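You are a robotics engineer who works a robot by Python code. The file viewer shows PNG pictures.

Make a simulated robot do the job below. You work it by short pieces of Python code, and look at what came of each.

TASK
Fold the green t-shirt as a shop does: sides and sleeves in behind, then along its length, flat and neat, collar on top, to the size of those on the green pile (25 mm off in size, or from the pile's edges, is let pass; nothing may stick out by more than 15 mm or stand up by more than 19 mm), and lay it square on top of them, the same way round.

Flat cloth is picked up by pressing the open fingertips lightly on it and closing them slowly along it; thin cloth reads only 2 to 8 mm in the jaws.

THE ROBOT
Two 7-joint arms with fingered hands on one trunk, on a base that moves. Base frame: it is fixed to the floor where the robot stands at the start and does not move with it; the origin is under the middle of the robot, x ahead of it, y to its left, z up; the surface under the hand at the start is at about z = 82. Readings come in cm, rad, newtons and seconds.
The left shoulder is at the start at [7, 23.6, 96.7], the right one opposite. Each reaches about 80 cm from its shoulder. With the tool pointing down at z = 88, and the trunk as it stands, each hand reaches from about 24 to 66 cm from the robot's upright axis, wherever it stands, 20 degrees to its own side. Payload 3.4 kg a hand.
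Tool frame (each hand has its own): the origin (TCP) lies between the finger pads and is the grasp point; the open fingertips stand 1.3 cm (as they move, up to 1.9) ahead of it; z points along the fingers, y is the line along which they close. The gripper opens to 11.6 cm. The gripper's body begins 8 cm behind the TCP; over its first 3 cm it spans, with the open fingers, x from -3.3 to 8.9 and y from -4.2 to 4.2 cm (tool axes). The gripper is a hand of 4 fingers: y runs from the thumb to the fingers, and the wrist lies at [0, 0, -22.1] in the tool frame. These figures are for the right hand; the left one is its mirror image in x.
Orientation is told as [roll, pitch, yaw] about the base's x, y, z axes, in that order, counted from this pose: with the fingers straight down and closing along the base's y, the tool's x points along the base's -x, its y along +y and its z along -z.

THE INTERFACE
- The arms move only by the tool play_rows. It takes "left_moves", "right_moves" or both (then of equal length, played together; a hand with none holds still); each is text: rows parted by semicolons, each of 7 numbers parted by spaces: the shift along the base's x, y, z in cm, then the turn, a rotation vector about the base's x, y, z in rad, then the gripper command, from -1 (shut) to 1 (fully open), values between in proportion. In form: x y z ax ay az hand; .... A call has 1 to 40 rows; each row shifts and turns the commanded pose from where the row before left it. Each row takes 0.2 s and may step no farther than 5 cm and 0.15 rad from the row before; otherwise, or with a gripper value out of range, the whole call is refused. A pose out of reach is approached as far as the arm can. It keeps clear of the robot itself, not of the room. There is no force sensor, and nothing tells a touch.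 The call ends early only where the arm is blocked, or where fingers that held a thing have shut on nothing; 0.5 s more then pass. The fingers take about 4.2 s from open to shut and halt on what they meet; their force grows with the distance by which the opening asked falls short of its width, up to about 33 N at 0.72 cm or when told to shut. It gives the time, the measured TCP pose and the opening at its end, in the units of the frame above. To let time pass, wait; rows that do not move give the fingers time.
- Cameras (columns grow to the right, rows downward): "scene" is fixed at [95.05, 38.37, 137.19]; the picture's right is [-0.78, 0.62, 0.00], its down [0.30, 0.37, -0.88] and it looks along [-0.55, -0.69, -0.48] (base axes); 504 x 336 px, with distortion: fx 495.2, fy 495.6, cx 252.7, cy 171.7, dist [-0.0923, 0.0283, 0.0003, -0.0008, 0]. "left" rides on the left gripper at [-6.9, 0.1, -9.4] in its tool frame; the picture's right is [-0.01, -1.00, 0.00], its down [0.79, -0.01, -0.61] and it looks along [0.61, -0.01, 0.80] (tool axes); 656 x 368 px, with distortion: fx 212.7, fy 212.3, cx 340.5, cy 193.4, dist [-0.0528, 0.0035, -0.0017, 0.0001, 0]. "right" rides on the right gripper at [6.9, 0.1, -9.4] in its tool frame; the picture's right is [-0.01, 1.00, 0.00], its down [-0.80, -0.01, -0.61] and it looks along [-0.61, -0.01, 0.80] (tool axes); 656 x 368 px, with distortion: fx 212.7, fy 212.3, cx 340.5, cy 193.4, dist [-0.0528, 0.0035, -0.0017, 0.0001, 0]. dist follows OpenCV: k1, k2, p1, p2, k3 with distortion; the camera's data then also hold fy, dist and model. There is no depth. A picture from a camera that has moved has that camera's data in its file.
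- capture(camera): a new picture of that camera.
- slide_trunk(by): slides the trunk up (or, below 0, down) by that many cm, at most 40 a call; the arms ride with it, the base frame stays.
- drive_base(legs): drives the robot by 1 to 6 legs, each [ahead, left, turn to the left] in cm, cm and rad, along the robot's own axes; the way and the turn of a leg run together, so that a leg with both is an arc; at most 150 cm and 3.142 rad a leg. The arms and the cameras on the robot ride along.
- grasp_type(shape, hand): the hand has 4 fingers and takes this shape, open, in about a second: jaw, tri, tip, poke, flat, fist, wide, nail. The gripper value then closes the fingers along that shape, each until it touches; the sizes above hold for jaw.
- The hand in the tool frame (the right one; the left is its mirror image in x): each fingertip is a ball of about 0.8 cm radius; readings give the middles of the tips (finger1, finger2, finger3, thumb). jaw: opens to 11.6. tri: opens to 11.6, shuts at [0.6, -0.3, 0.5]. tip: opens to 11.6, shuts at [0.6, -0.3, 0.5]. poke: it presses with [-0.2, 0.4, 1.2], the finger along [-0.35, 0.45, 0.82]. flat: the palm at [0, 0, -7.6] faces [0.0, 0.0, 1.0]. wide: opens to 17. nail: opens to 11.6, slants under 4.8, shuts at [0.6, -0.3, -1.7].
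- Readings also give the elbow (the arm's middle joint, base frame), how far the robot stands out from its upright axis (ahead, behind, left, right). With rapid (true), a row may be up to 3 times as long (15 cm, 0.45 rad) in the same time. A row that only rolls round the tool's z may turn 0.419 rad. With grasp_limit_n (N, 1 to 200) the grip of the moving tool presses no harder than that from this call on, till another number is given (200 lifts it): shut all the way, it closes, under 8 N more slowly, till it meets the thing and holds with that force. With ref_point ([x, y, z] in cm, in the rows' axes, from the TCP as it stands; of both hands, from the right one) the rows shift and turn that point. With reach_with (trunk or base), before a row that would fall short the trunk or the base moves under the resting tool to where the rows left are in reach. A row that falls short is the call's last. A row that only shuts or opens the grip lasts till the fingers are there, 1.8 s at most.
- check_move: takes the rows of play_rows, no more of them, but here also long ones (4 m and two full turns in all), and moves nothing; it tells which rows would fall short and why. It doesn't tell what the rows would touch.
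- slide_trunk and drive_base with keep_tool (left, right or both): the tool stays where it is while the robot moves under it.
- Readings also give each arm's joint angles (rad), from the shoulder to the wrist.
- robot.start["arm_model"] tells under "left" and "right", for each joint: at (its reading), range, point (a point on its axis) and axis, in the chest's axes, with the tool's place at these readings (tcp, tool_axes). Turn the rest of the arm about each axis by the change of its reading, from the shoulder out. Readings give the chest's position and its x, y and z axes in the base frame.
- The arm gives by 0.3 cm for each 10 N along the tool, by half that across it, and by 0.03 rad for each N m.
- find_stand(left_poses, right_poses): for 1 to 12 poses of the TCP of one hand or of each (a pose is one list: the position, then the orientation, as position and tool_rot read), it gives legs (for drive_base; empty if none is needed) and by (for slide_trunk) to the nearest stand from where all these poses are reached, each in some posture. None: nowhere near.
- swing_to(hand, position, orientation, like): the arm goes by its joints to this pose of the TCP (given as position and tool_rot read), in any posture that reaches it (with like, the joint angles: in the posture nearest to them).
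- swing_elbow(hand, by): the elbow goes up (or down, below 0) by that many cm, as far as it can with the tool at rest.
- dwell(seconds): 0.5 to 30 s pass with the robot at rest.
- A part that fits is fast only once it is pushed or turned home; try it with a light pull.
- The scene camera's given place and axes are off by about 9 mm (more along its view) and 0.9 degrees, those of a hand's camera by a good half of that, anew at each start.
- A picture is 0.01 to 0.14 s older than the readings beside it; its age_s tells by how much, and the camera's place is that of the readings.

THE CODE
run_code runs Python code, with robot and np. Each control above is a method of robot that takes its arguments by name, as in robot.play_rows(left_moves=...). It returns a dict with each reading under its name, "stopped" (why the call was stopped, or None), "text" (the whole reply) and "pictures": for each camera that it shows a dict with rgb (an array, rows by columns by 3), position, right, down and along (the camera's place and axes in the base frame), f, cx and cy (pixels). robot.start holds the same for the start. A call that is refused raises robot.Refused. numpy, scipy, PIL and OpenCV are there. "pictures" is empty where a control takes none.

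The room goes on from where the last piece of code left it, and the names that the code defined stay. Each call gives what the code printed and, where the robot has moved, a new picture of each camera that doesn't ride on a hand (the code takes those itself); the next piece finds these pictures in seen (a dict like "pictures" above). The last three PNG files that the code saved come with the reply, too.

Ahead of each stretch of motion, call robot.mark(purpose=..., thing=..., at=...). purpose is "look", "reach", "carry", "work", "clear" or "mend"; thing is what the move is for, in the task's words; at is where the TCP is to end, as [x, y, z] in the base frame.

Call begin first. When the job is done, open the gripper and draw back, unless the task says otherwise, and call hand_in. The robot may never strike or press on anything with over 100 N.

Request:
begin()

```text
The code runs in /workdir/runs/start0.
time: 0.0
left_position: [51.85, 10.9, 104.24]
left_tool_rot: [0.0, 0.0, -0.003]
left_opening: 11.59
left_shape: jaw
left_fingertips: [[-1.9, 6.59, 0.48], [1.94, 6.56, 0.52], [1.93, -6.56, 0.51], [-1.94, -6.61, 0.48]]
left_joint angles: [2.445, 0.108, -2.265, 0.838, -0.6, 1.824, -1.037]
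left_elbow: [26.0, 24.4, 116.6]
right_position: [36.77, -30.02, 112.53]
right_tool_rot: [0.002, 0.0, 0.0]
right_opening: 11.59
right_shape: jaw
right_fingertips: [[1.89, 6.65, 0.5], [-1.85, 6.61, 0.5], [-1.87, -6.64, 0.44], [1.93, -6.64, 0.48]]
right_joint angles: [-0.058, 2.559, 0.546, 1.356, -0.579, 1.991, 1.915]
right_elbow: [10.8, -37.4, 120.2]
trunk travel left (down, up): [-47.4, 46.6]
robot x, y, heading: [0.11, 0.04, 0.005]
stands out: [61.0, 26.0, 32.0, 45.0]
chest position: [0.23, -0.07, 96.69]
chest axes: [[1.0, 0.0, -0.0023], [0.0, 1.0, 0.0008], [0.0023, -0.0008, 1.0]]
at 0 s; pictures: scene
```

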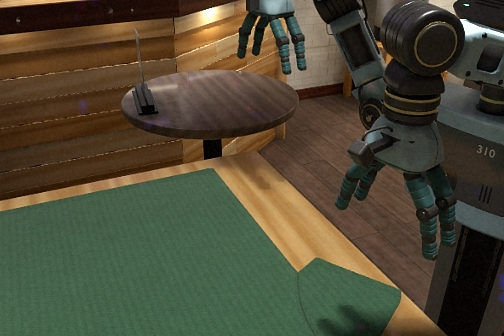

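```python
from PIL import Image
import cv2, json
print(robot.start.keys())
print(robot.start['arm_model'])
def save(p,name,scale=2):
    im=Image.fromarray(p['rgb']); im=im.resize((im.width*scale,im.height*scale),Image.LANCZOS); im.save(name)
P={}
for c in ['scene','left','right']:
    r=robot.capture(camera=c); p=r['pictures'][c]; P[c]=p
    print(c,{k:v for k,v in p.items() if k!='rgb'})
    save(p,c+'.png')
```

```text
dict_keys(['stopped', 'text', 'time', 'left_position', 'left_tool_rot', 'left_opening', 'left_shape', 'left_fingertips', 'left_joint angles', 'left_elbow', 'right_position', 'right_tool_rot', 'right_opening', 'right_shape', 'right_fingertips', 'right_joint angles', 'right_elbow', 'trunk travel left (down, up)', 'robot x, y, heading', 'stands out', 'chest position', 'chest axes', 'pictures', 'arm_model'])
{'left': {'at': [2.44468, 0.10751, -2.26491, 0.83741, -0.5997, 1.82317, -1.03725], 'range': [[-1.15192, 2.96706], [-0.40143, 2.56563], [-2.56563, 2.56563], [0.03491, 2.51327], [-2.86234, 2.86234], [-2.00713, 2.00713], [-3.00197, 3.00197]], 'point': [[6.77, 16.99, 0.01], [6.77, 23.68, 0.01], [11.99, 24.57, 6.27], [25.74, 24.44, 19.91], [34.11, 21.32, 24.67], [51.25, 11.09, 29.93], [51.27, 11.08, 24.43]], 'axis': [[0.0, -1.0, 0.0008], [-0.7683, 0.0005, 0.64], [-0.6363, -0.1079, -0.7638], [0.5467, 0.6356, -0.5452], [-0.8303, 0.4957, -0.2547], [0.5124, 0.8587, 0.0008], [-0.0048, 0.002, 1.0]], 'slides': [False, False, False, False, False, False, False], 'tcp': [51.35, 11.05, 7.79], 'tool_axes': [[-1.0, 0.0044, -0.0048], [0.0044, 1.0, -0.002], [0.0048, -0.002, -1.0]]}, 'right': {'at': [-0.05707, 2.55813, 0.54681, 1.3556, -0.57945, 1.99125, 1.91393], 'range': [[-1.15192, 2.96706], [-0.40143, 2.56563], [-2.56563, 2.56563], [0.03491, 2.51327], [-2.86234, 2.86234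], [-2.00713, 2.00713], [-3.00197, 3.00197]], 'point': [[6.77, -16.85, 0.04], [6.77, -23.54, 0.04], [7.15, -28.05, 6.88], [10.51, -37.34, 23.53], [18.44, -36.17, 29.71], [36.16, -29.85, 38.21], [36.18, -29.85, 32.71]], 'axis': [[0.0, -1.0, 0.0008], [-0.9985, 0.0, 0.0547], [0.0457, -0.5503, 0.8337], [-0.4934, 0.7133, 0.4978], [0.8583, 0.3066, 0.4115], [-0.3357, 0.942, -0.0015], [0.0039, -0.0003, -1.0]], 'slides': [False, False, False, False, False, False, False], 'tcp': [36.24, -29.85, 16.06], 'tool_axes': [[-1.0, 0.0007, -0.0039], [0.0007, 1.0, -0.0003], [0.0039, -0.0003, -1.0]]}}
scene {'position': array([ 95.05,  38.37, 137.19]), 'right': array([-0.7824,  0.6228,  0.    ]), 'down': array([ 0.2972,  0.3734, -0.8788]), 'along': array([-0.5473, -0.6876, -0.4772]), 'f': 495.2, 'cx': 252.7, 'cy': 171.7, 'fy': 495.6, 'dist': array([-0.0923,  0.0283,  0.0003, -0.0008,  0.    ]), 'model': 'radial', 'age_s': 0.052}
left {'position': array([ 58.76,  10.98, 113.66]), 'right': array([ 0.0047, -1.    ,  0.0013]), 'down': array([-0.7948, -0.003 ,  0.6068]), 'along': array([-0.6068, -0.0038, -0.7949]), 'f': 212.7, 'cx': 340.5, 'cy': 193.4, 'fy': 212.3, 'dist': array([-0.0528,  0.0035, -0.0017,  0.0001,  0.    ]), 'model': 'radial', 'age_s': 0.042}
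right {'position': array([ 29.84, -30.05, 121.9 ]), 'right': array([9.8e-03, 1.0e+00, 5.0e-04]), 'down': array([ 0.7954, -0.0081,  0.6059]), 'along': array([ 0.6059, -0.0056, -0.7955]), 'f': 212.7, 'cx': 340.5, 'cy': 193.4, 'fy': 212.3, 'dist': array([-0.0528,  0.0035, -0.0017,  0.0001,  0.    ]), 'model': 'radial', 'age_s': 0.036}
at 0 s; pictures: scene.png, left.png, right.png
```

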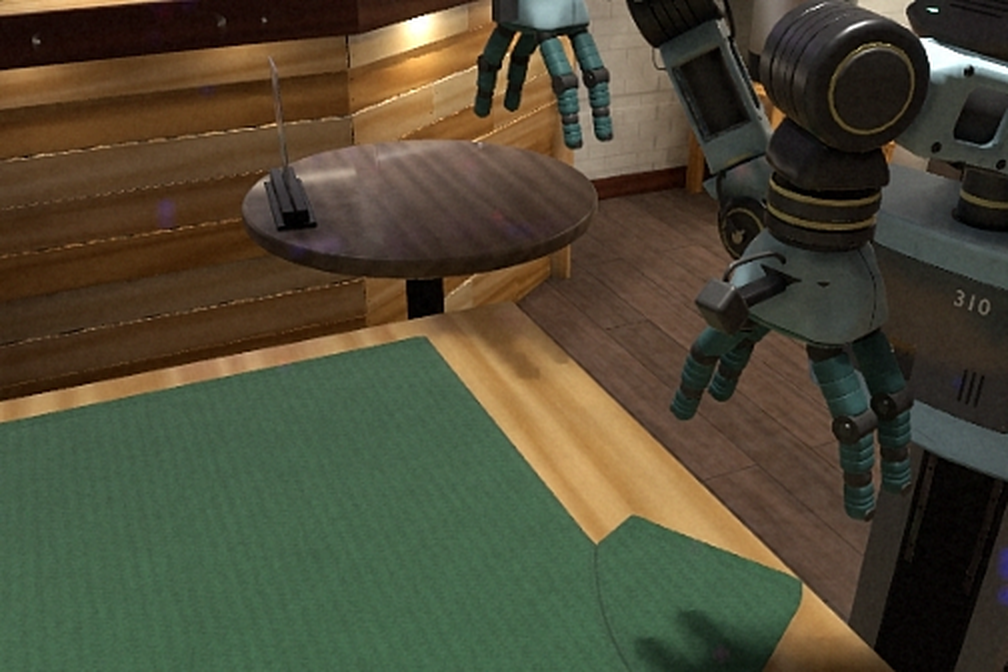

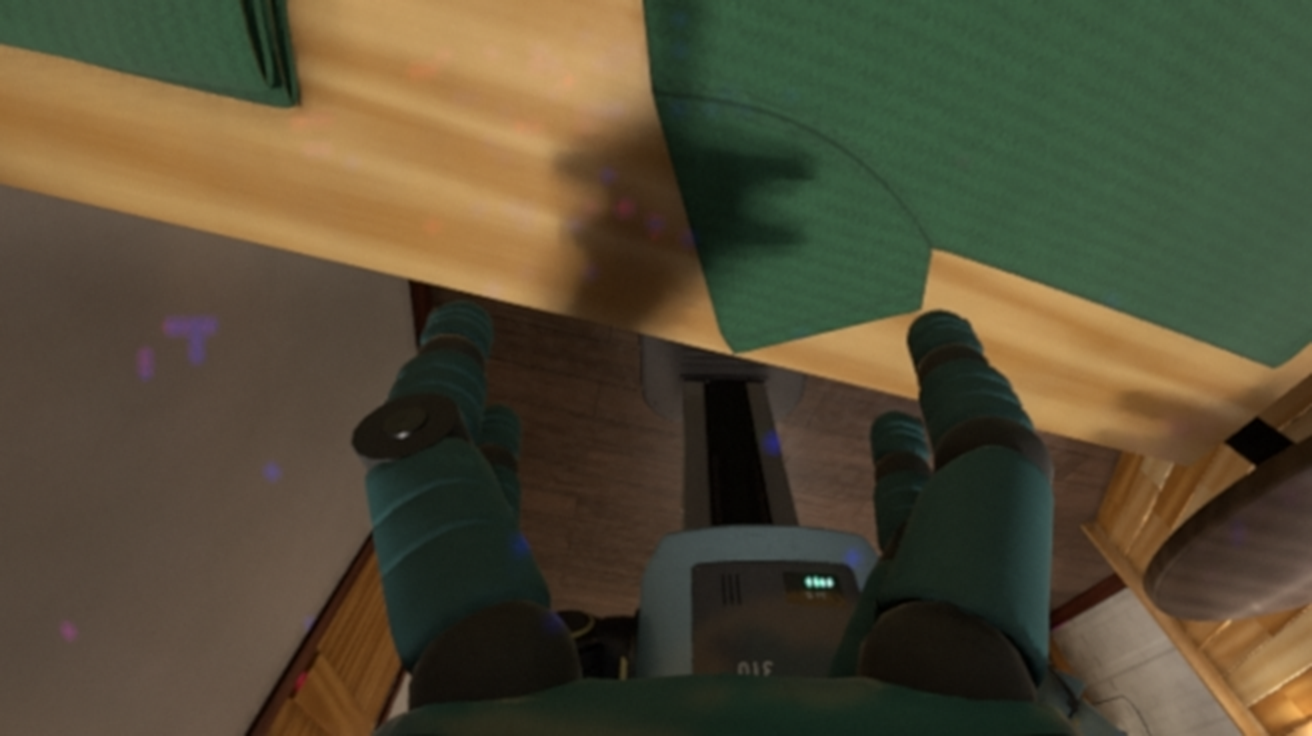

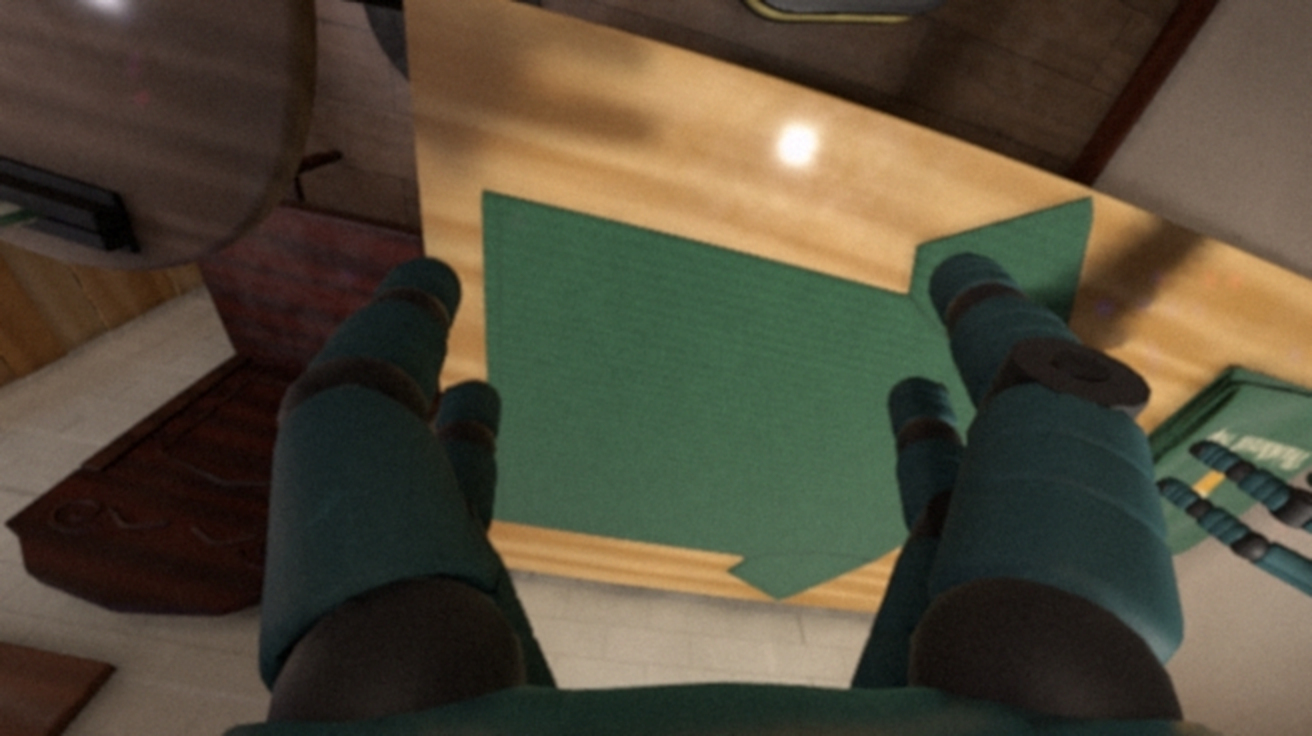

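```python
def Kof(p): return np.array([[p['f'],0,p['cx']],[0,p['fy'],p['cy']],[0,0,1.]])
def Rof(p): return np.array([p['right'],p['down'],p['along']])
def ray(p,u,v):
    n=cv2.undistortPointsIter(np.array([[[u,v]]],float),Kof(p),np.array(p['dist'],float),None,None,(3,50,1e-9))[0,0]
    d=Rof(p).T@np.array([n[0],n[1],1]); return d/np.linalg.norm(d)
def bp(p,u,v,z=82.):
    d=ray(p,u,v); o=np.array(p['position']); return o+d*(z-o[2])/d[2]
def proj(p,X):
    X=np.asarray(X,float); c=(X-np.array(p['position']))@Rof(p).T
    x=c[...,0]/c[...,2]; y=c[...,1]/c[...,2]; k1,k2,p1,p2,k3=p['dist']; r2=x*x+y*y
    g=1+k1*r2+k2*r2*r2+k3*r2**3
    xd=x*g+2*p1*x*y+p2*(r2+2*x*x); yd=y*g+p1*(r2+2*y*y)+2*p2*x*y
    u=p['f']*xd+p['cx']; v=p['fy']*yd+p['cy']
    bad=(c[...,2]<=0.1)|(r2>5.5)
    return np.where(bad,-1e4,u),np.where(bad,-1e4,v)
def ortho(p,z=82.,xr=(10,130),yr=(-70,90),s=7,grid=10):
    xs=np.arange(xr[1],xr[0],-1/s); ys=np.arange(yr[1],yr[0],-1/s)
    Y,X=np.meshgrid(ys,xs); W=np.stack([X,Y,np.full_like(X,z)],-1)
    u,v=proj(p,W)
    im=cv2.remap(p['rgb'],u.astype('f4'),v.astype('f4'),cv2.INTER_CUBIC)
    im=np.ascontiguousarray(im)
    if grid:
        ov=im.copy()
        for x in range(int(np.ceil(xr[0]/grid))*grid,int(xr[1])+1,grid):
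            r=int(round((xr[1]-x)*s)); cv2.line(ov,(0,r),(im.shape[1],r),(255,255,255),1); cv2.putText(im,str(x),(2,r-2),0,0.45,(255,255,0),1); cv2.putText(ov,str(x),(2,r-2),0,0.45,(255,255,0),1)
        for y in range(int(np.ceil(yr[0]/grid))*grid,int(yr[1])+1,grid):
            c=int(round((yr[1]-y)*s)); cv2.line(ov,(c,0),(c,im.shape[0]),(255,255,255),1); cv2.putText(im,str(y),(c+2,12),0,0.45,(255,255,0),1); cv2.putText(ov,str(y),(c+2,12),0,0.45,(255,255,0),1)
        im=cv2.addWeighted(im,0.75,ov,0.25,0)
    return im
for c in P: Image.fromarray(ortho(P[c])).save('o_'+c+'.png')
def tri(obs):
    A=np.zeros((3,3)); b=np.zeros(3)
    for p,u,v in obs:
        d=ray(p,u,v); M=np.eye(3)-np.outer(d,d); A+=M; b+=M@np.array(p['position'])
    X=np.linalg.solve(A,b); return X,[np.round(np.array(proj(p,X))-[u,v],1) for p,u,v in obs]
S,L,R=P['scene'],P['left'],P['right']
print(tri([(S,213,168),(L,638,183),(R,241.5,95)]))
print(tri([(S,298.5,272),(L,466,124),(R,455,146.5)]))
print(tri([(S,316,257.5),(L,461,154),(R,458.5,122)]))
print(tri([(S,401,290),(L,367,176),(R,546,98.5)]))
```

```text
(array([ 38.12824938, -47.57511556,  82.67113349]), [array([ 1.4, -1. ]), array([-0.8, -1.8]), array([-1. ,  0.8])])
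(array([48.28816748, -7.53844492, 82.83151639]), [array([ 1.6, -1. ]), array([-1.6, -0.1]), array([-1.9,  1.3])])
(array([43.31595489, -8.43123136, 82.88545297]), [array([ 1.3, -0.9]), array([-1.6,  0.3]), array([-2.1,  1.6])])
(array([38.79345249,  6.41950336, 82.96821244]), [array([ 1.4, -0.2]), array([-0.7,  1.5]), array([-3.2,  1.8])])
at 0 s; pictures: o_scene.png, o_left.png, o_right.png
```

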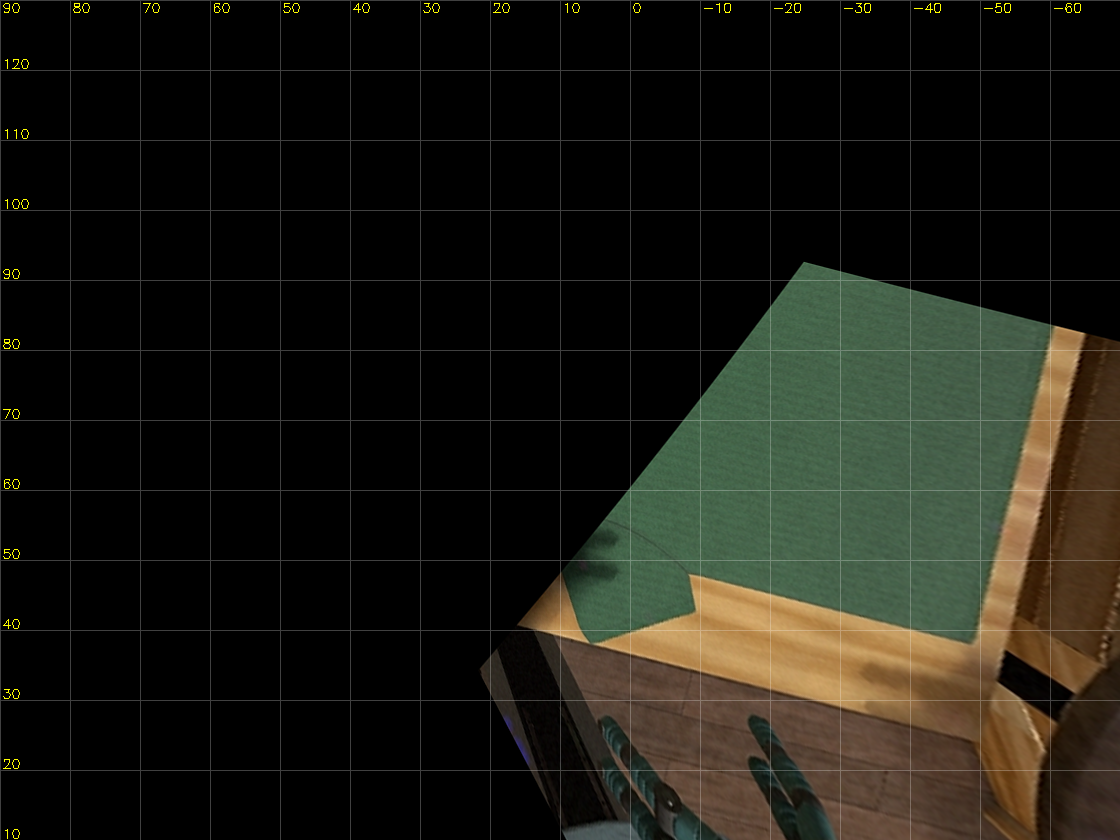

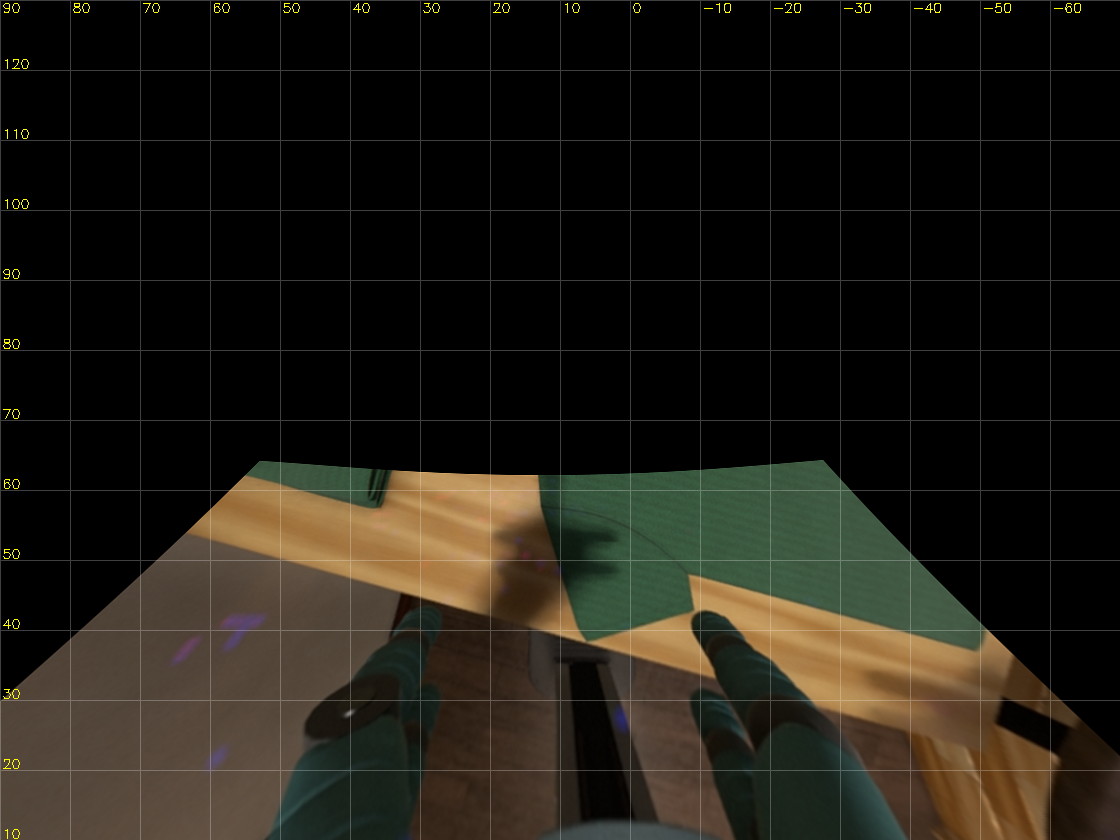

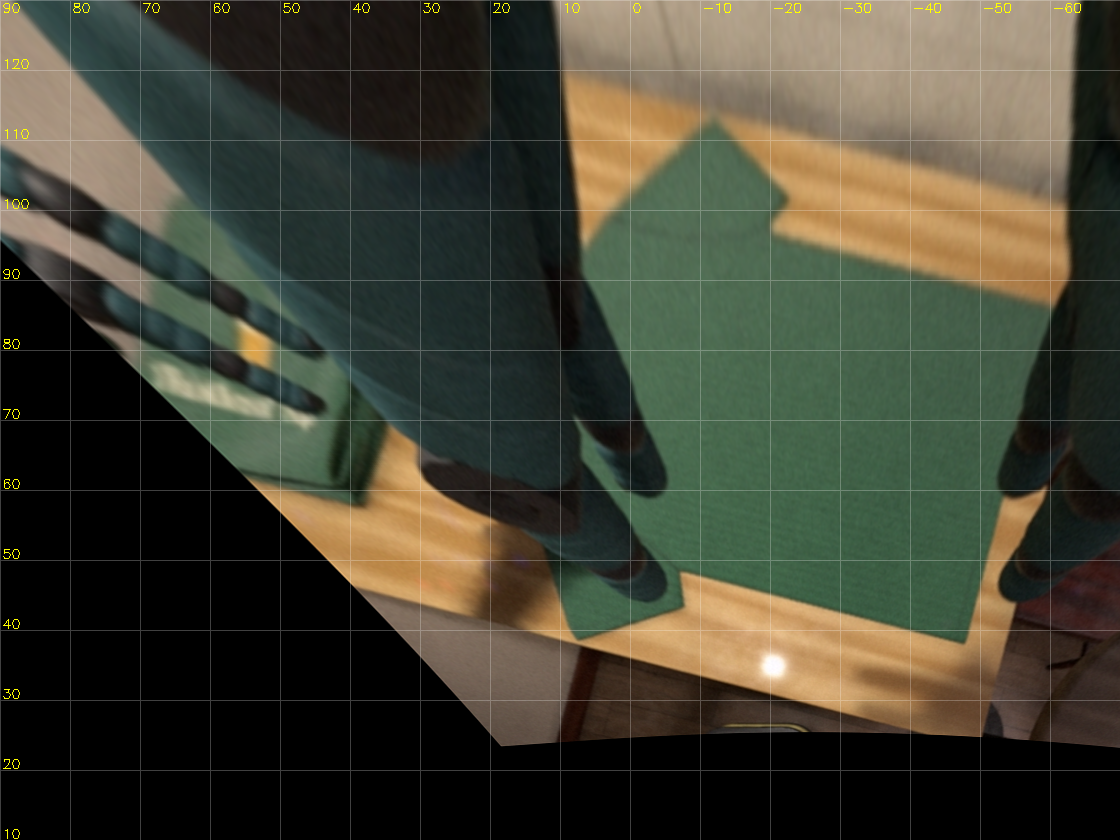

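```python
def crop(p,box,name,s=5,gamma=1.0):
    a=(255*(p['rgb']/255.)**gamma).astype('u1')
    im=Image.fromarray(a).crop(box); im=im.resize((im.width*s,im.height*s),Image.BICUBIC); im.save(name)
crop(S,(330,0,504,336),'a.png',3,0.6)
crop(L,(260,130,460,368),'b.png',4,0.6)
crop(R,(0,0,656,200),'c.png',2,0.6)
for z in (0,10,20,30): print(z,bp(R,385,10,z),bp(R,450,10,z), bp(L,322,168,z),bp(L,330,205,z),bp(L,400,190,z))
print(robot.start['text'])
```

```text
0 [ 20.18495241 -10.08334149   0.        ] [19.72594546 19.26140404  0.        ] [-8.32087382 21.9320934   0.        ] [-38.29395885  17.75758565   0.        ] [-25.02208858 -29.2453179    0.        ]
10 [ 20.97699897 -11.72129543  10.        ] [20.55564641 15.21616991 10.        ] [-2.41898451 20.96850961 10.        ] [-29.75498658  17.16128214  10.        ] [-17.65079801 -25.70622606  10.        ]
20 [ 21.76904553 -13.35924937  20.        ] [21.38534735 11.17093578 20.        ] [ 3.48290479 20.00492582 20.        ] [-21.2160143   16.56497864  20.        ] [-10.27950745 -22.16713421  20.        ]
30 [ 22.56109209 -14.99720331  30.        ] [22.2150483   7.12570165 30.        ] [ 9.38479409 19.04134202 30.        ] [-12.67704203  15.96867513  30.        ] [ -2.90821688 -18.62804237  30.        ]
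time: 0.0
left_position: [51.85, 10.9, 104.24]
left_tool_rot: [0.0, 0.0, -0.003]
left_opening: 11.59
left_shape: jaw
left_fingertips: [[-1.9, 6.59, 0.48], [1.94, 6.56, 0.52], [1.93, -6.56, 0.51], [-1.94, -6.61, 0.48]]
left_joint angles: [2.445, 0.108, -2.265, 0.838, -0.6, 1.824, -1.037]
left_elbow: [26.0, 24.4, 116.6]
right_position: [36.77, -30.02, 112.53]
right_tool_rot: [0.002, 0.0, 0.0]
right_opening: 11.59
right_shape: jaw
right_fingertips: [[1.89, 6.65, 0.5], [-1.85, 6.61, 0.5], [-1.87, -6.64, 0.44], [1.93, -6.64, 0.48]]
right_joint angles: [-0.058, 2.559, 0.546, 1.356, -0.579, 1.991, 1.915]
right_elbow: [10.8, -37.4, 120.2]
trunk travel left (down, up): [-47.4, 46.6]
robot x, y, heading: [0.11, 0.04, 0.005]
stands out: [61.0, 26.0, 32.0, 45.0]
chest position: [0.23, -0.07, 96.69]
chest axes: [[1.0, 0.0, -0.0023], [0.0, 1.0, 0.0008], [0.0023, -0.0008, 1.0]]
at 0 s; pictures: a.png, b.png, c.png
```

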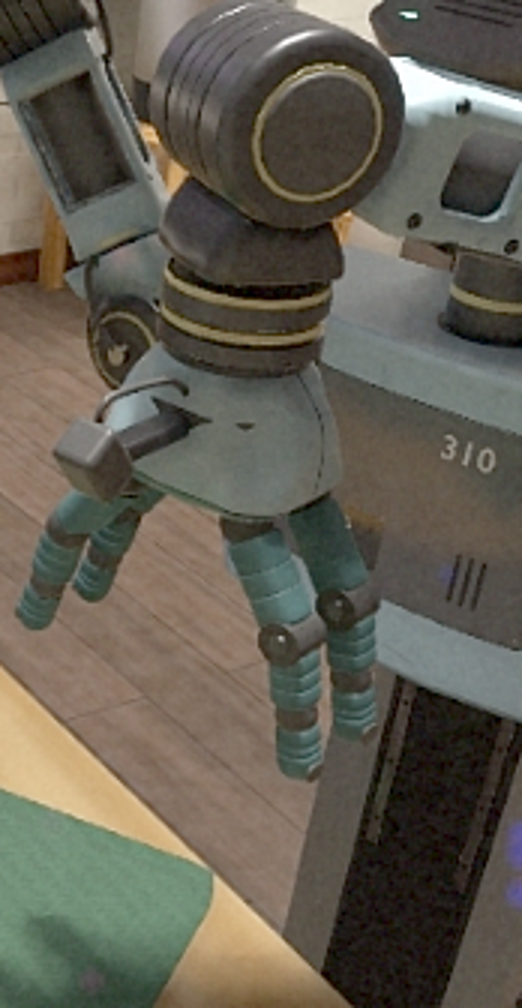

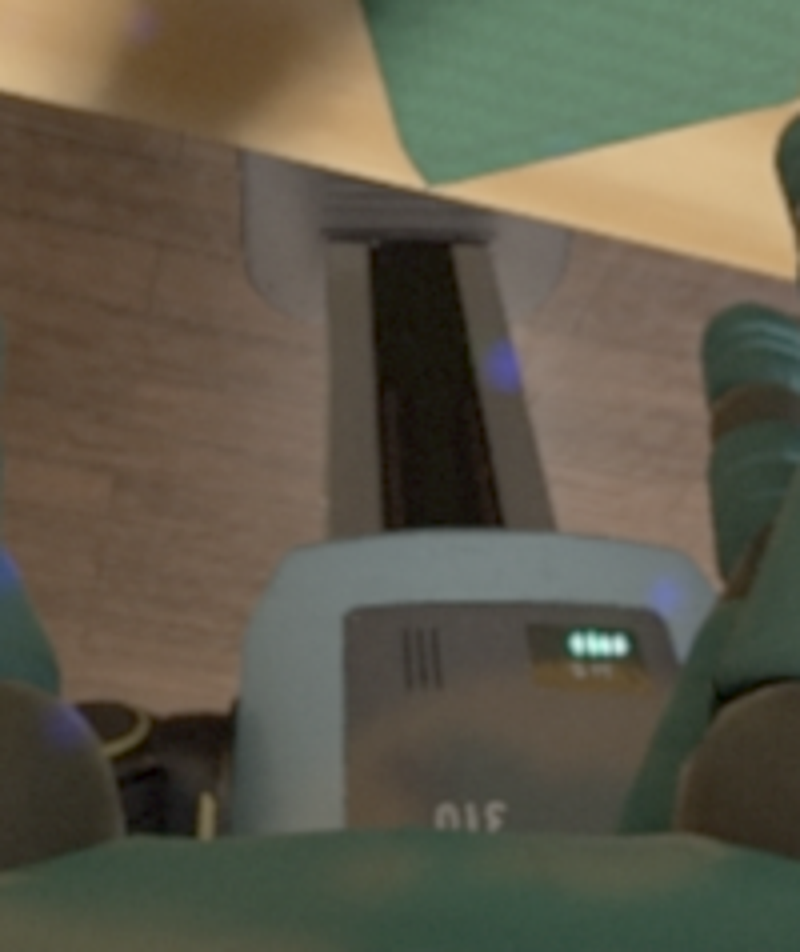

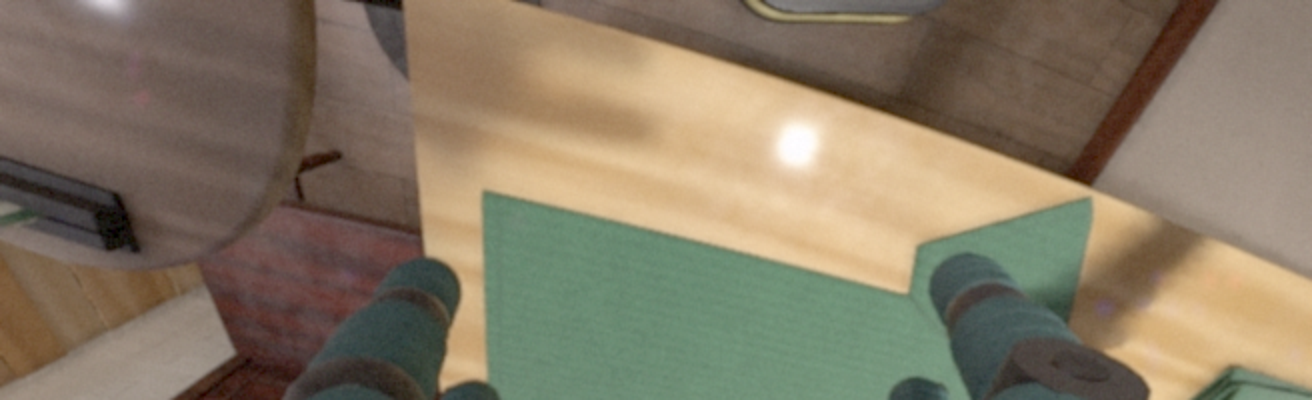

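```python
print('310',tri([(S,486,151),(L,354.5,334)]))
print('vent',tri([(S,485.5,194),(L,365.5,294.5)]))
for x in (8,10,12):
    d=ray(L,350,263); o=L['position']; print('chest bottom',o+d*(x-o[0])/d[0])
    d=ray(L,365,190); print('col foot',o+d*(x-10-o[0])/d[0])
TH=-0.252
def T(X,th=None):
    th=TH if th is None else th
    X=np.asarray(X,float); c,s=np.cos(th),np.sin(th)
    return np.array([c*X[0]+s*X[1],-s*X[0]+c*X[1],X[2]])
print('wall',T(bp(R,535,85,0)),T(bp(R,592,2,0)),T(bp(L,215,145,0)))
for nm,p,pts in (('Ledge',L,[(2,93),(205,139),(330,169),(440,195),(590,231)]),('Redge',R,[(260,2),(400,42),(545,93),(654,137)]),('Sedge',S,[(257,151),(340,236),(445,334)]),('Send',S,[(2,200),(130,175)])):
    print(nm,[T(bp(p,*q,82.5)).round(1) for q in pts])
print('shirt R',[T(bp(R,*q,82.6)).round(1) for q in [(241.5,95),(455,146.5),(458.5,122),(546,98.5),(247,260),(372,277),(364,285.5),(390,299.5),(449,273)]])
print('shirt L',[T(bp(L,*q,82.6)).round(1) for q in [(638,183),(466,124),(461,154),(367,176),(326,46),(321.5,1),(149.5,52),(1,22),(143,1)]])
print('shirt S',[T(bp(S,*q,82.6)).round(1) for q in [(213,168),(298.5,272),(316,257.5),(401,290),(1,211)]])
```

```text
310 (array([ 25.39059689,   8.54356174, 103.50941981]), [array([-0.2,  6.2]), array([2.5, 7.4])])
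vent (array([14.27815887,  5.38533885, 91.1881739 ]), [array([-0.1,  0.2]), array([0. , 0.1])])
chest bottom [ 8.          8.07409426 78.94472634]
col foot [-2.         -1.20289554 31.30829019]
chest bottom [10.          8.18859015 80.31254642]
col foot [ 0.         -0.80187857 34.01901138]
chest bottom [12.          8.30308604 81.68036651]
col foot [ 2.         -0.4008616  36.72973257]
wall [29.72380509 85.34670679  0.        ] [-8.37475440e+00  8.65959906e+01  1.42108547e-14] [-13.94571904  82.8747948    0.        ]
Ledge [array([36.5, 73.9, 82.5]), array([36.2, 42.6, 82.5]), array([35.8, 22.3, 82.5]), array([35.5,  1. , 82.5]), array([ 35.1, -40.5,  82.5])]
Redge [array([ 35. , -33.8,  82.5]), array([ 34.9, -12.6,  82.5]), array([34.8, 15.8, 82.5]), array([34.6, 47.9, 82.5])]
Sedge [array([ 36. , -40.6,  82.5]), array([36.7, -1.4, 82.5]), array([36. , 25.9, 82.5])]
Send [array([ 95.4, -41.4,  82.5]), array([ 67.8, -41.2,  82.5])]
shirt R [array([ 48.6, -36.4,  82.6]), array([48.4,  5.1, 82.6]), array([43.7,  3. , 82.6]), array([35.5, 16.6, 82.6]), array([ 97.9, -36.5,  82.6]), array([97.4,  4.4, 82.6]), array([103.3,   3.4,  82.6]), array([111.1,  16.5,  82.6]), array([89.5, 29.1, 82.6])]
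shirt L [array([ 48.5, -37.4,  82.6]), array([48.7,  4.3, 82.6]), array([44.1,  2.2, 82.6]), array([36.1, 15.8, 82.6]), array([52.7, 26.7, 82.6]), array([56.8, 28.1, 82.6]), array([47. , 48.5, 82.6]), array([46.6, 67.8, 82.6]), array([52.3, 48.2, 82.6])]
shirt S [array([ 49.2, -36.4,  82.6]), array([48.9,  4.6, 82.6]), array([44.2,  2.4, 82.6]), array([35.9, 15.5, 82.6]), array([ 95.6, -36.6,  82.6])]
at 0 s; pictures: none, as the robot has not moved
```

```python
from scipy.spatial.transform import Rotation as Rot, Slerp
from scipy.optimize import least_squares
R0=np.diag([-1.,1,-1])
def Rz(a): return Rot.from_euler('z',a).as_matrix()
def B(w,u,z): return Rz(TH)@np.array([w,u,z],float)
def rpy2R(r): return Rot.from_euler('xyz',r).as_matrix()@R0
def R2rpy(M): return Rot.from_matrix(M@R0.T).as_euler('xyz')
def ORI(yaw=0,tilt=0,az=0):
    # yaw: spin about vertical (table frame), then fingers lean by tilt toward azimuth az (table frame)
    ax=Rz(TH+az)@np.array([0,-1.,0])
    return Rot.from_rotvec(ax*tilt).as_matrix()@Rz(TH+yaw)@R0
last=dict(robot.start)
cmd={h:dict(p=np.array(last[h+'_position'],float),R=rpy2R(last[h+'_tool_rot']),g=1.0) for h in('left','right')}
def sync(h=None):
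    for k in ([h] if h else ('left','right')):
        cmd[k]['p']=np.array(last[k+'_position'],float); cmd[k]['R']=rpy2R(last[k+'_tool_rot'])
def G(op): return float(np.clip(op/11.6*2-1,-1,1))
def rows(h,poses):
    p,Rm=cmd[h]['p'],cmd[h]['R']; out=[]
    for q,Rq,g in poses:
        d=q-p; rv=Rot.from_matrix(Rq@Rm.T).as_rotvec()
        out.append(' '.join('%.4f'%x for x in [*d,*rv,g])); p,Rm=q,Rq
    return '; '.join(out)
def ease(n):
    t=np.arange(1,n+1)/n; return 0.5*t+0.5*(1-np.cos(np.pi*t))/2
def seg(a,b,n,e=True,bulge=None):
    sl=Slerp([0,1],Rot.from_matrix([a[1],b[1]])); ts=ease(n) if e else np.arange(1,n+1)/n
    return [(a[0]+(b[0]-a[0])*t+(0 if bulge is None else np.array(bulge)*4*t*(1-t)),sl(min(t,1)).as_matrix(),a[2]+(b[2]-a[2])*t) for t in ts]
def cur(h): return (cmd[h]['p'].copy(),cmd[h]['R'].copy(),cmd[h]['g'])
def nneed(a,b,v=3.6,wv=0.11):
    return int(max(1,np.ceil(np.linalg.norm(b[0]-a[0])/v),np.ceil(Rot.from_matrix(b[1]@a[1].T).magnitude()/wv)))
def show(r):
    print('t',r['time'],'stopped',r['stopped'],'base',r['robot x, y, heading'],'chest z',r['chest position'][2])
    for h in('left','right'):
        print(' ',h,'T',T(r[h+'_position']).round(2),'cmd',T(cmd[h]['p']).round(2),'rot',r[h+'_tool_rot'],'open',r[h+'_opening'],'q',r[h+'_joint angles'],'elb',T(r[h+'_elbow']).round(0))
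def play(l=None,r=None,quiet=False,**kw):
    global last
    a={}
    if l: a['left_moves']=rows('left',l)
    if r: a['right_moves']=rows('right',r)
    res=robot.play_rows(**a,**kw); last=res
    for h,s in(('left',l),('right',r)):
        if s: cmd[h].update(p=s[-1][0].copy(),R=s[-1][1].copy(),g=s[-1][2])
    if not quiet: show(res)
    if res['stopped']: print(res['text'])
    return res
def check(l=None,r=None):
    a={}
    if l: a['left_moves']=rows('left',l)
    if r: a['right_moves']=rows('right',r)
    print(robot.check_move(**a)['text'])
def cap(c,name=None):
    p=robot.capture(camera=c)['pictures'][c]
    if name: save(p,name)
    return p
def orthoT(p,z=82.6,wr=(25,120),ur=(-50,90),s=8,grid=10,gamma=1):
    xs=wr[1]-np.arange(int((wr[1]-wr[0])*s))/s; ys=ur[1]-np.arange(int((ur[1]-ur[0])*s))/s
    Y,X=np.meshgrid(ys,xs); W=np.stack([X,Y,np.full_like(X,z)],-1)@Rz(TH).T
    u,v=proj(p,W); src=(255*(p['rgb']/255.)**gamma).astype('u1')
    im=np.ascontiguousarray(cv2.remap(src,u.astype('f4'),v.astype('f4'),cv2.INTER_CUBIC))
    if grid:
        ov=im.copy()
        for x in range(int(np.ceil(wr[0]/grid))*grid,int(wr[1])+1,grid):
            r=int(round((wr[1]-x)*s)); cv2.line(ov,(0,r),(im.shape[1],r),(255,255,255),1)
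            for I in(im,ov): cv2.putText(I,str(x),(2,r-2),0,0.45,(255,255,0),1)
        for y in range(int(np.ceil(ur[0]/grid))*grid,int(ur[1])+1,grid):
            c=int(round((ur[1]-y)*s)); cv2.line(ov,(c,0),(c,im.shape[0]),(255,255,255),1)
            for I in(im,ov): cv2.putText(I,str(y),(c+2,12),0,0.45,(255,255,0),1)
        im=cv2.addWeighted(im,0.78,ov,0.22,0)
    return im
def so(p,name,**k): Image.fromarray(orthoT(p,**k)).save(name)
AM=robot.start['arm_model']
def fk(h,q):
    m=AM[h]; Rm=np.eye(3); t=np.zeros(3); pts=[]
    for i in range(7):
        a=np.array(m['axis'][i]); a/=np.linalg.norm(a); c=np.array(m['point'][i])
        pts.append(Rm@c+t)
        Ri=Rot.from_rotvec(a*(q[i]-m['at'][i])).as_matrix()
        t=t+Rm@(c-Ri@c); Rm=Rm@Ri
    return Rm@np.array(m['tcp'])+t, Rm@np.array(m['tool_axes']).T, pts
def ik(h,p,Rm,q0,chest):
    # chest=(w,u,z,heading rel. table)
    Rc=Rz(TH+chest[3]); pc=B(*chest[:3]); pl=Rc.T@(p-pc); Rl=Rc.T@Rm
    rg=np.array(AM[h]['range']); q0=np.clip(q0,rg[:,0]+.06,rg[:,1]-.06)
    def f(q):
        a,b,_=fk(h,q); return np.r_[a-pl,30*Rot.from_matrix(b@Rl.T).as_rotvec(),0.05*(q-q0)]
    s=least_squares(f,q0,bounds=(rg[:,0]+.05,rg[:,1]-.05)); return s.x,np.linalg.norm(s.fun[:6])
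for h in('left','right'):
    p,Rm,pts=fk(h,last[h+'_joint angles']); print(h,p,np.linalg.norm(pts[3]-pts[1]),np.linalg.norm(pts[5]-pts[3]))
    print('max',max(np.linalg.norm(fk(h,[0,0,0,e,0,0,0])[2][5]-fk(h,[0,0,0,e,0,0,0])[2][1]) for e in np.linspace(0.035,1,30)))
goal=(B(50,54,113),ORI(0.55,0.62,0.55),1.0)
a=cur('left'); lk=seg(a,goal,nneed(a,goal)); print(len(lk)); check(lk)
```

```text
left [51.33107503 11.0801459   7.79385454] 27.50360891348349 30.485783588636345
max 57.989020600879655
right [ 36.2565743  -29.8399435   16.01634815] 27.49923081631288 30.48811223169624
max 57.98674337598423
9
every row is in reach
left fingertips at the last pose, as now bent (base frame): [[61.6, 46.7, 113.7], [58.6, 45.8, 111.5], [62.5, 33.2, 111.5], [65.4, 34.1, 113.7]]
at 0 s; pictures: scene
```

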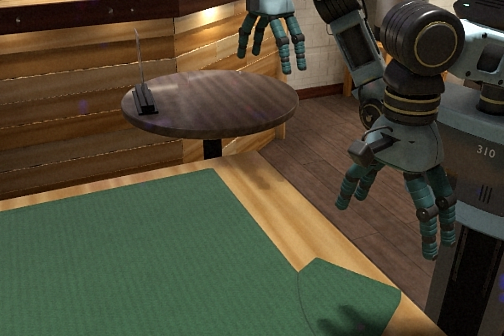

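```python
def campred(h,p,Rm):
    ref=P[h]; Rr=rpy2R(robot.start[h+'_tool_rot']); pr=np.array(robot.start[h+'_position'])
    D=Rm@Rr.T; q=dict(ref); q['position']=p+D@(ref['position']-pr)
    for k in('right','down','along'): q[k]=D@ref[k]
    return q
im=L['rgb'].copy(); tiles=[]
for goal in [(B(50,54,113),ORI(0.55,0.62,0.55),1.0),(B(47,54,113),ORI(0.2,0.45,0.2),1.0),(B(45,57,114),ORI(0.1,0.5,0.1),1.0),(B(52,45,114),ORI(0.6,0.5,0.6),1.0)]:
    q=campred('left',goal[0],goal[1]); im=L['rgb'].copy()
    for poly in ([(47,48.5,86),(79,48.5,86),(79,73,86),(47,73,86)],[(48.5,-36.5,82.6),(97.5,-36.5,82.6),(97.5,29,82.6),(48.5,29,82.6)]):
        pts=[]
        for i in range(4):
            for t in np.linspace(0,1,20): pts.append(B(*(np.array(poly[i])*(1-t)+np.array(poly[(i+1)%4])*t)))
        u,v=proj(q,np.array(pts))
        for a,b in zip(u,v): cv2.circle(im,(int(a),int(b)),2,(255,0,0),-1)
    tiles.append(im); print(T(q['position']),ik('left',goal[0],goal[1],last['left_joint angles'],(0,0,96.7,-TH)))
Image.fromarray(np.vstack([np.hstack(tiles[:2]),np.hstack(tiles[2:])])).save('a.png')
```

```text
[ 50.07550847  54.16444914 124.68153051] (array([ 2.54126094,  0.45320145, -2.50505007,  0.69023064, -0.93748941,
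        1.41011129, -1.2954418 ]), np.float64(8.341289235573837e-05))
[ 49.0621102   54.52078876 124.48770563] (array([ 2.3517093 ,  0.37603499, -2.35634213,  0.19894074, -0.851738  ,
        1.75143866, -1.85032859]), np.float64(0.46617215862485045))
[ 46.52988094  57.25473547 125.57952824] (array([ 2.38119829,  0.45953204, -2.29992306,  0.1988449 , -0.87987218,
        1.74853156, -2.00475202]), np.float64(0.7547809039633706))
[ 53.22047015  45.9570154  125.57952824] (array([ 2.33859005,  0.12223259, -2.47919651,  0.20179438, -0.83807086,
        1.70545475, -1.28278105]), np.float64(0.04860946438698513))
at 0 s; pictures: a.png
```

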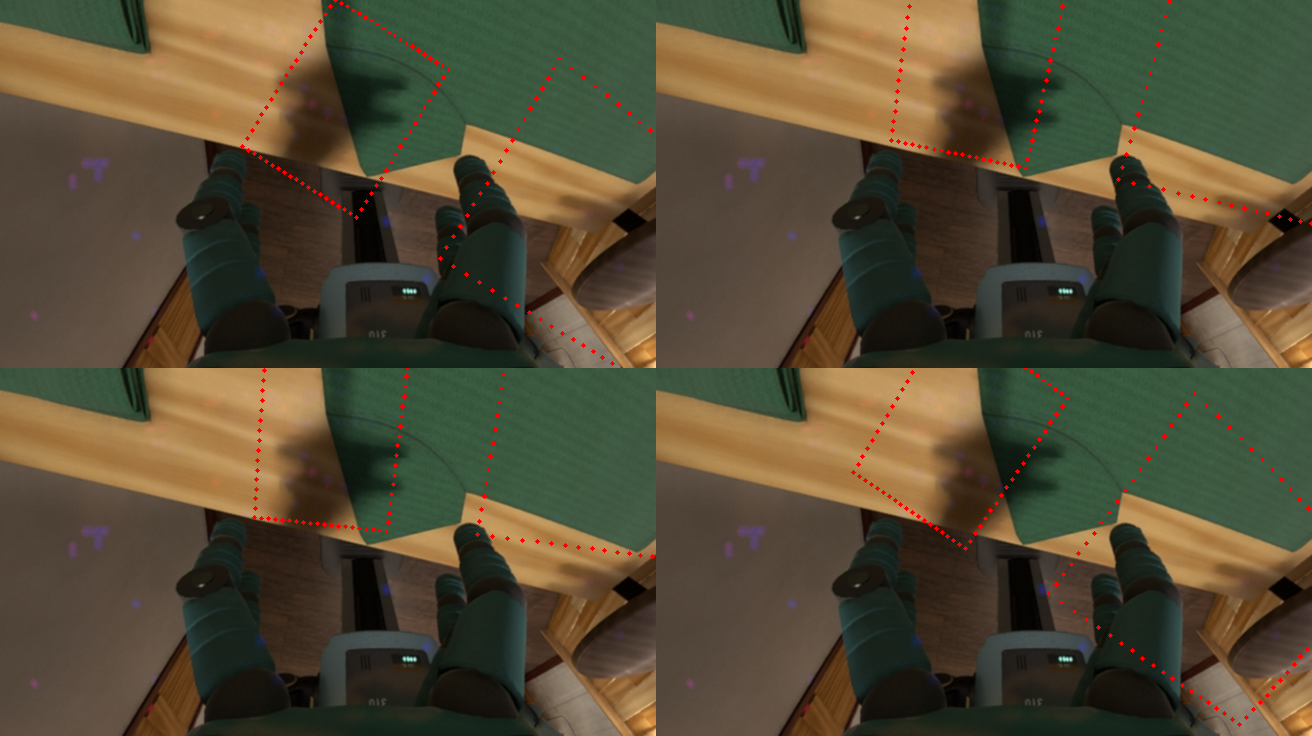

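```python
goal=(B(53,52,113),ORI(0.5,0.68,0.5),1.0)
a=cur('left'); lk=seg(a,goal,nneed(a,goal)); check(lk)
robot.mark(purpose='look',thing='green pile',at=goal[0].round(1).tolist())
play(lk)
L1=cap('left','left.png'); so(L1,'a.png',wr=(30,120),ur=(-20,100),s=9)
```

```text
every row is in reach
left fingertips at the last pose, as now bent (base frame): [[64.3, 44.1, 113.9], [61.4, 43.3, 111.5], [64.6, 30.5, 111.5], [67.5, 31.3, 113.9]]
t 2.5 stopped None base [0.11, 0.04, 0.005] chest z 96.67
  left T [ 53.    52.14 113.03] cmd [ 53.  52. 113.] rot [0.003, -0.681, 0.244] open 11.59 q [2.443, 0.511, -2.162, 0.728, -1.237, 1.414, -1.234] elb [ 15.  40. 115.]
  right T [ 43.06 -19.83 112.52] cmd [ 43.09 -19.9  112.53] rot [0.002, 0.002, 0.0] open 11.59 q [-0.058, 2.557, 0.546, 1.356, -0.579, 1.991, 1.915] elb [ 20. -34. 120.]
at 3 s; pictures: scene, left.png, a.png
```

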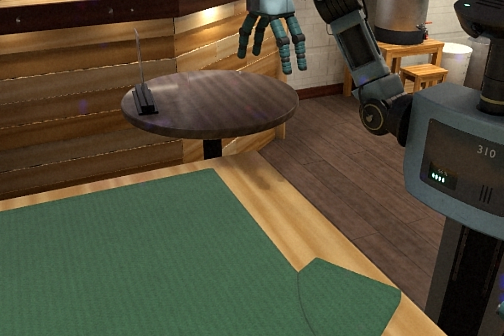

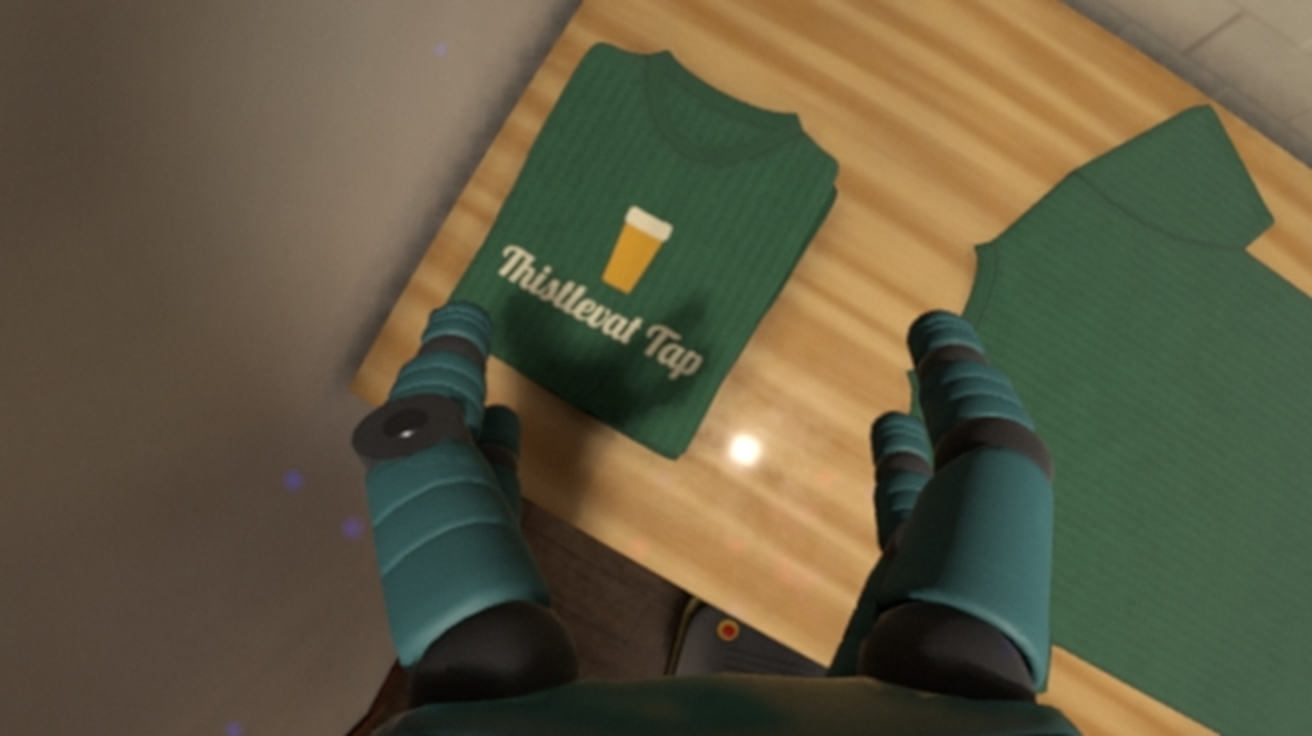

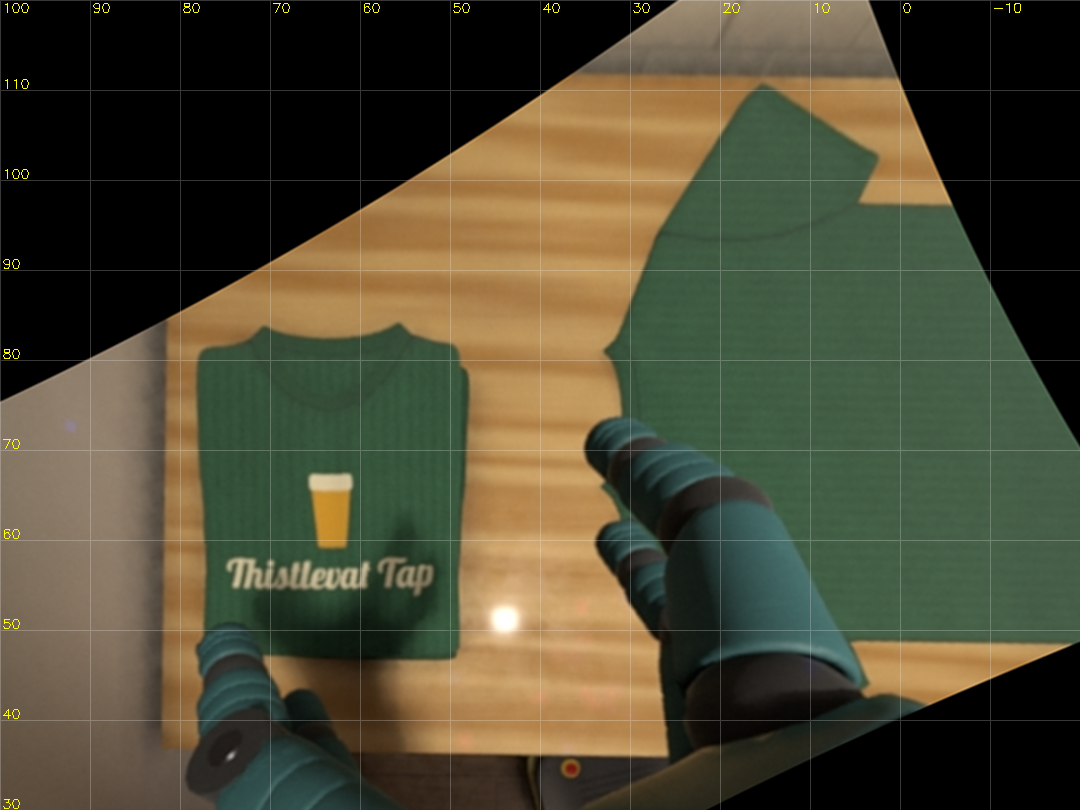

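```python
S1=seen['scene']
def cropg(p,box,name,s=6,gamma=0.8,step=10):
    a=(255*(p['rgb']/255.)**gamma).astype('u1')
    im=np.array(Image.fromarray(a).crop(box).resize(((box[2]-box[0])*s,(box[3]-box[1])*s),Image.BICUBIC))
    for x in range((box[0]//step+1)*step,box[2],step):
        c=int((x-box[0]+.5)*s); cv2.line(im,(c,0),(c,6),(255,255,0),1)
        if x%(2*step)==0: cv2.putText(im,str(x),(c-12,18),0,0.4,(255,255,0),1)
    for y in range((box[1]//step+1)*step,box[3],step):
        c=int((y-box[1]+.5)*s); cv2.line(im,(0,c),(6,c),(255,255,0),1); cv2.putText(im,str(y),(8,c+4),0,0.4,(255,255,0),1)
    Image.fromarray(im).save(name)
cropg(L1,(210,10,440,240),'a.png',5)
cropg(L,(0,0,170,70),'b.png',8)
cropg(R,(556,170,656,290),'c.png',8)
```

```text
at 3 s; pictures: a.png, b.png, c.png
```

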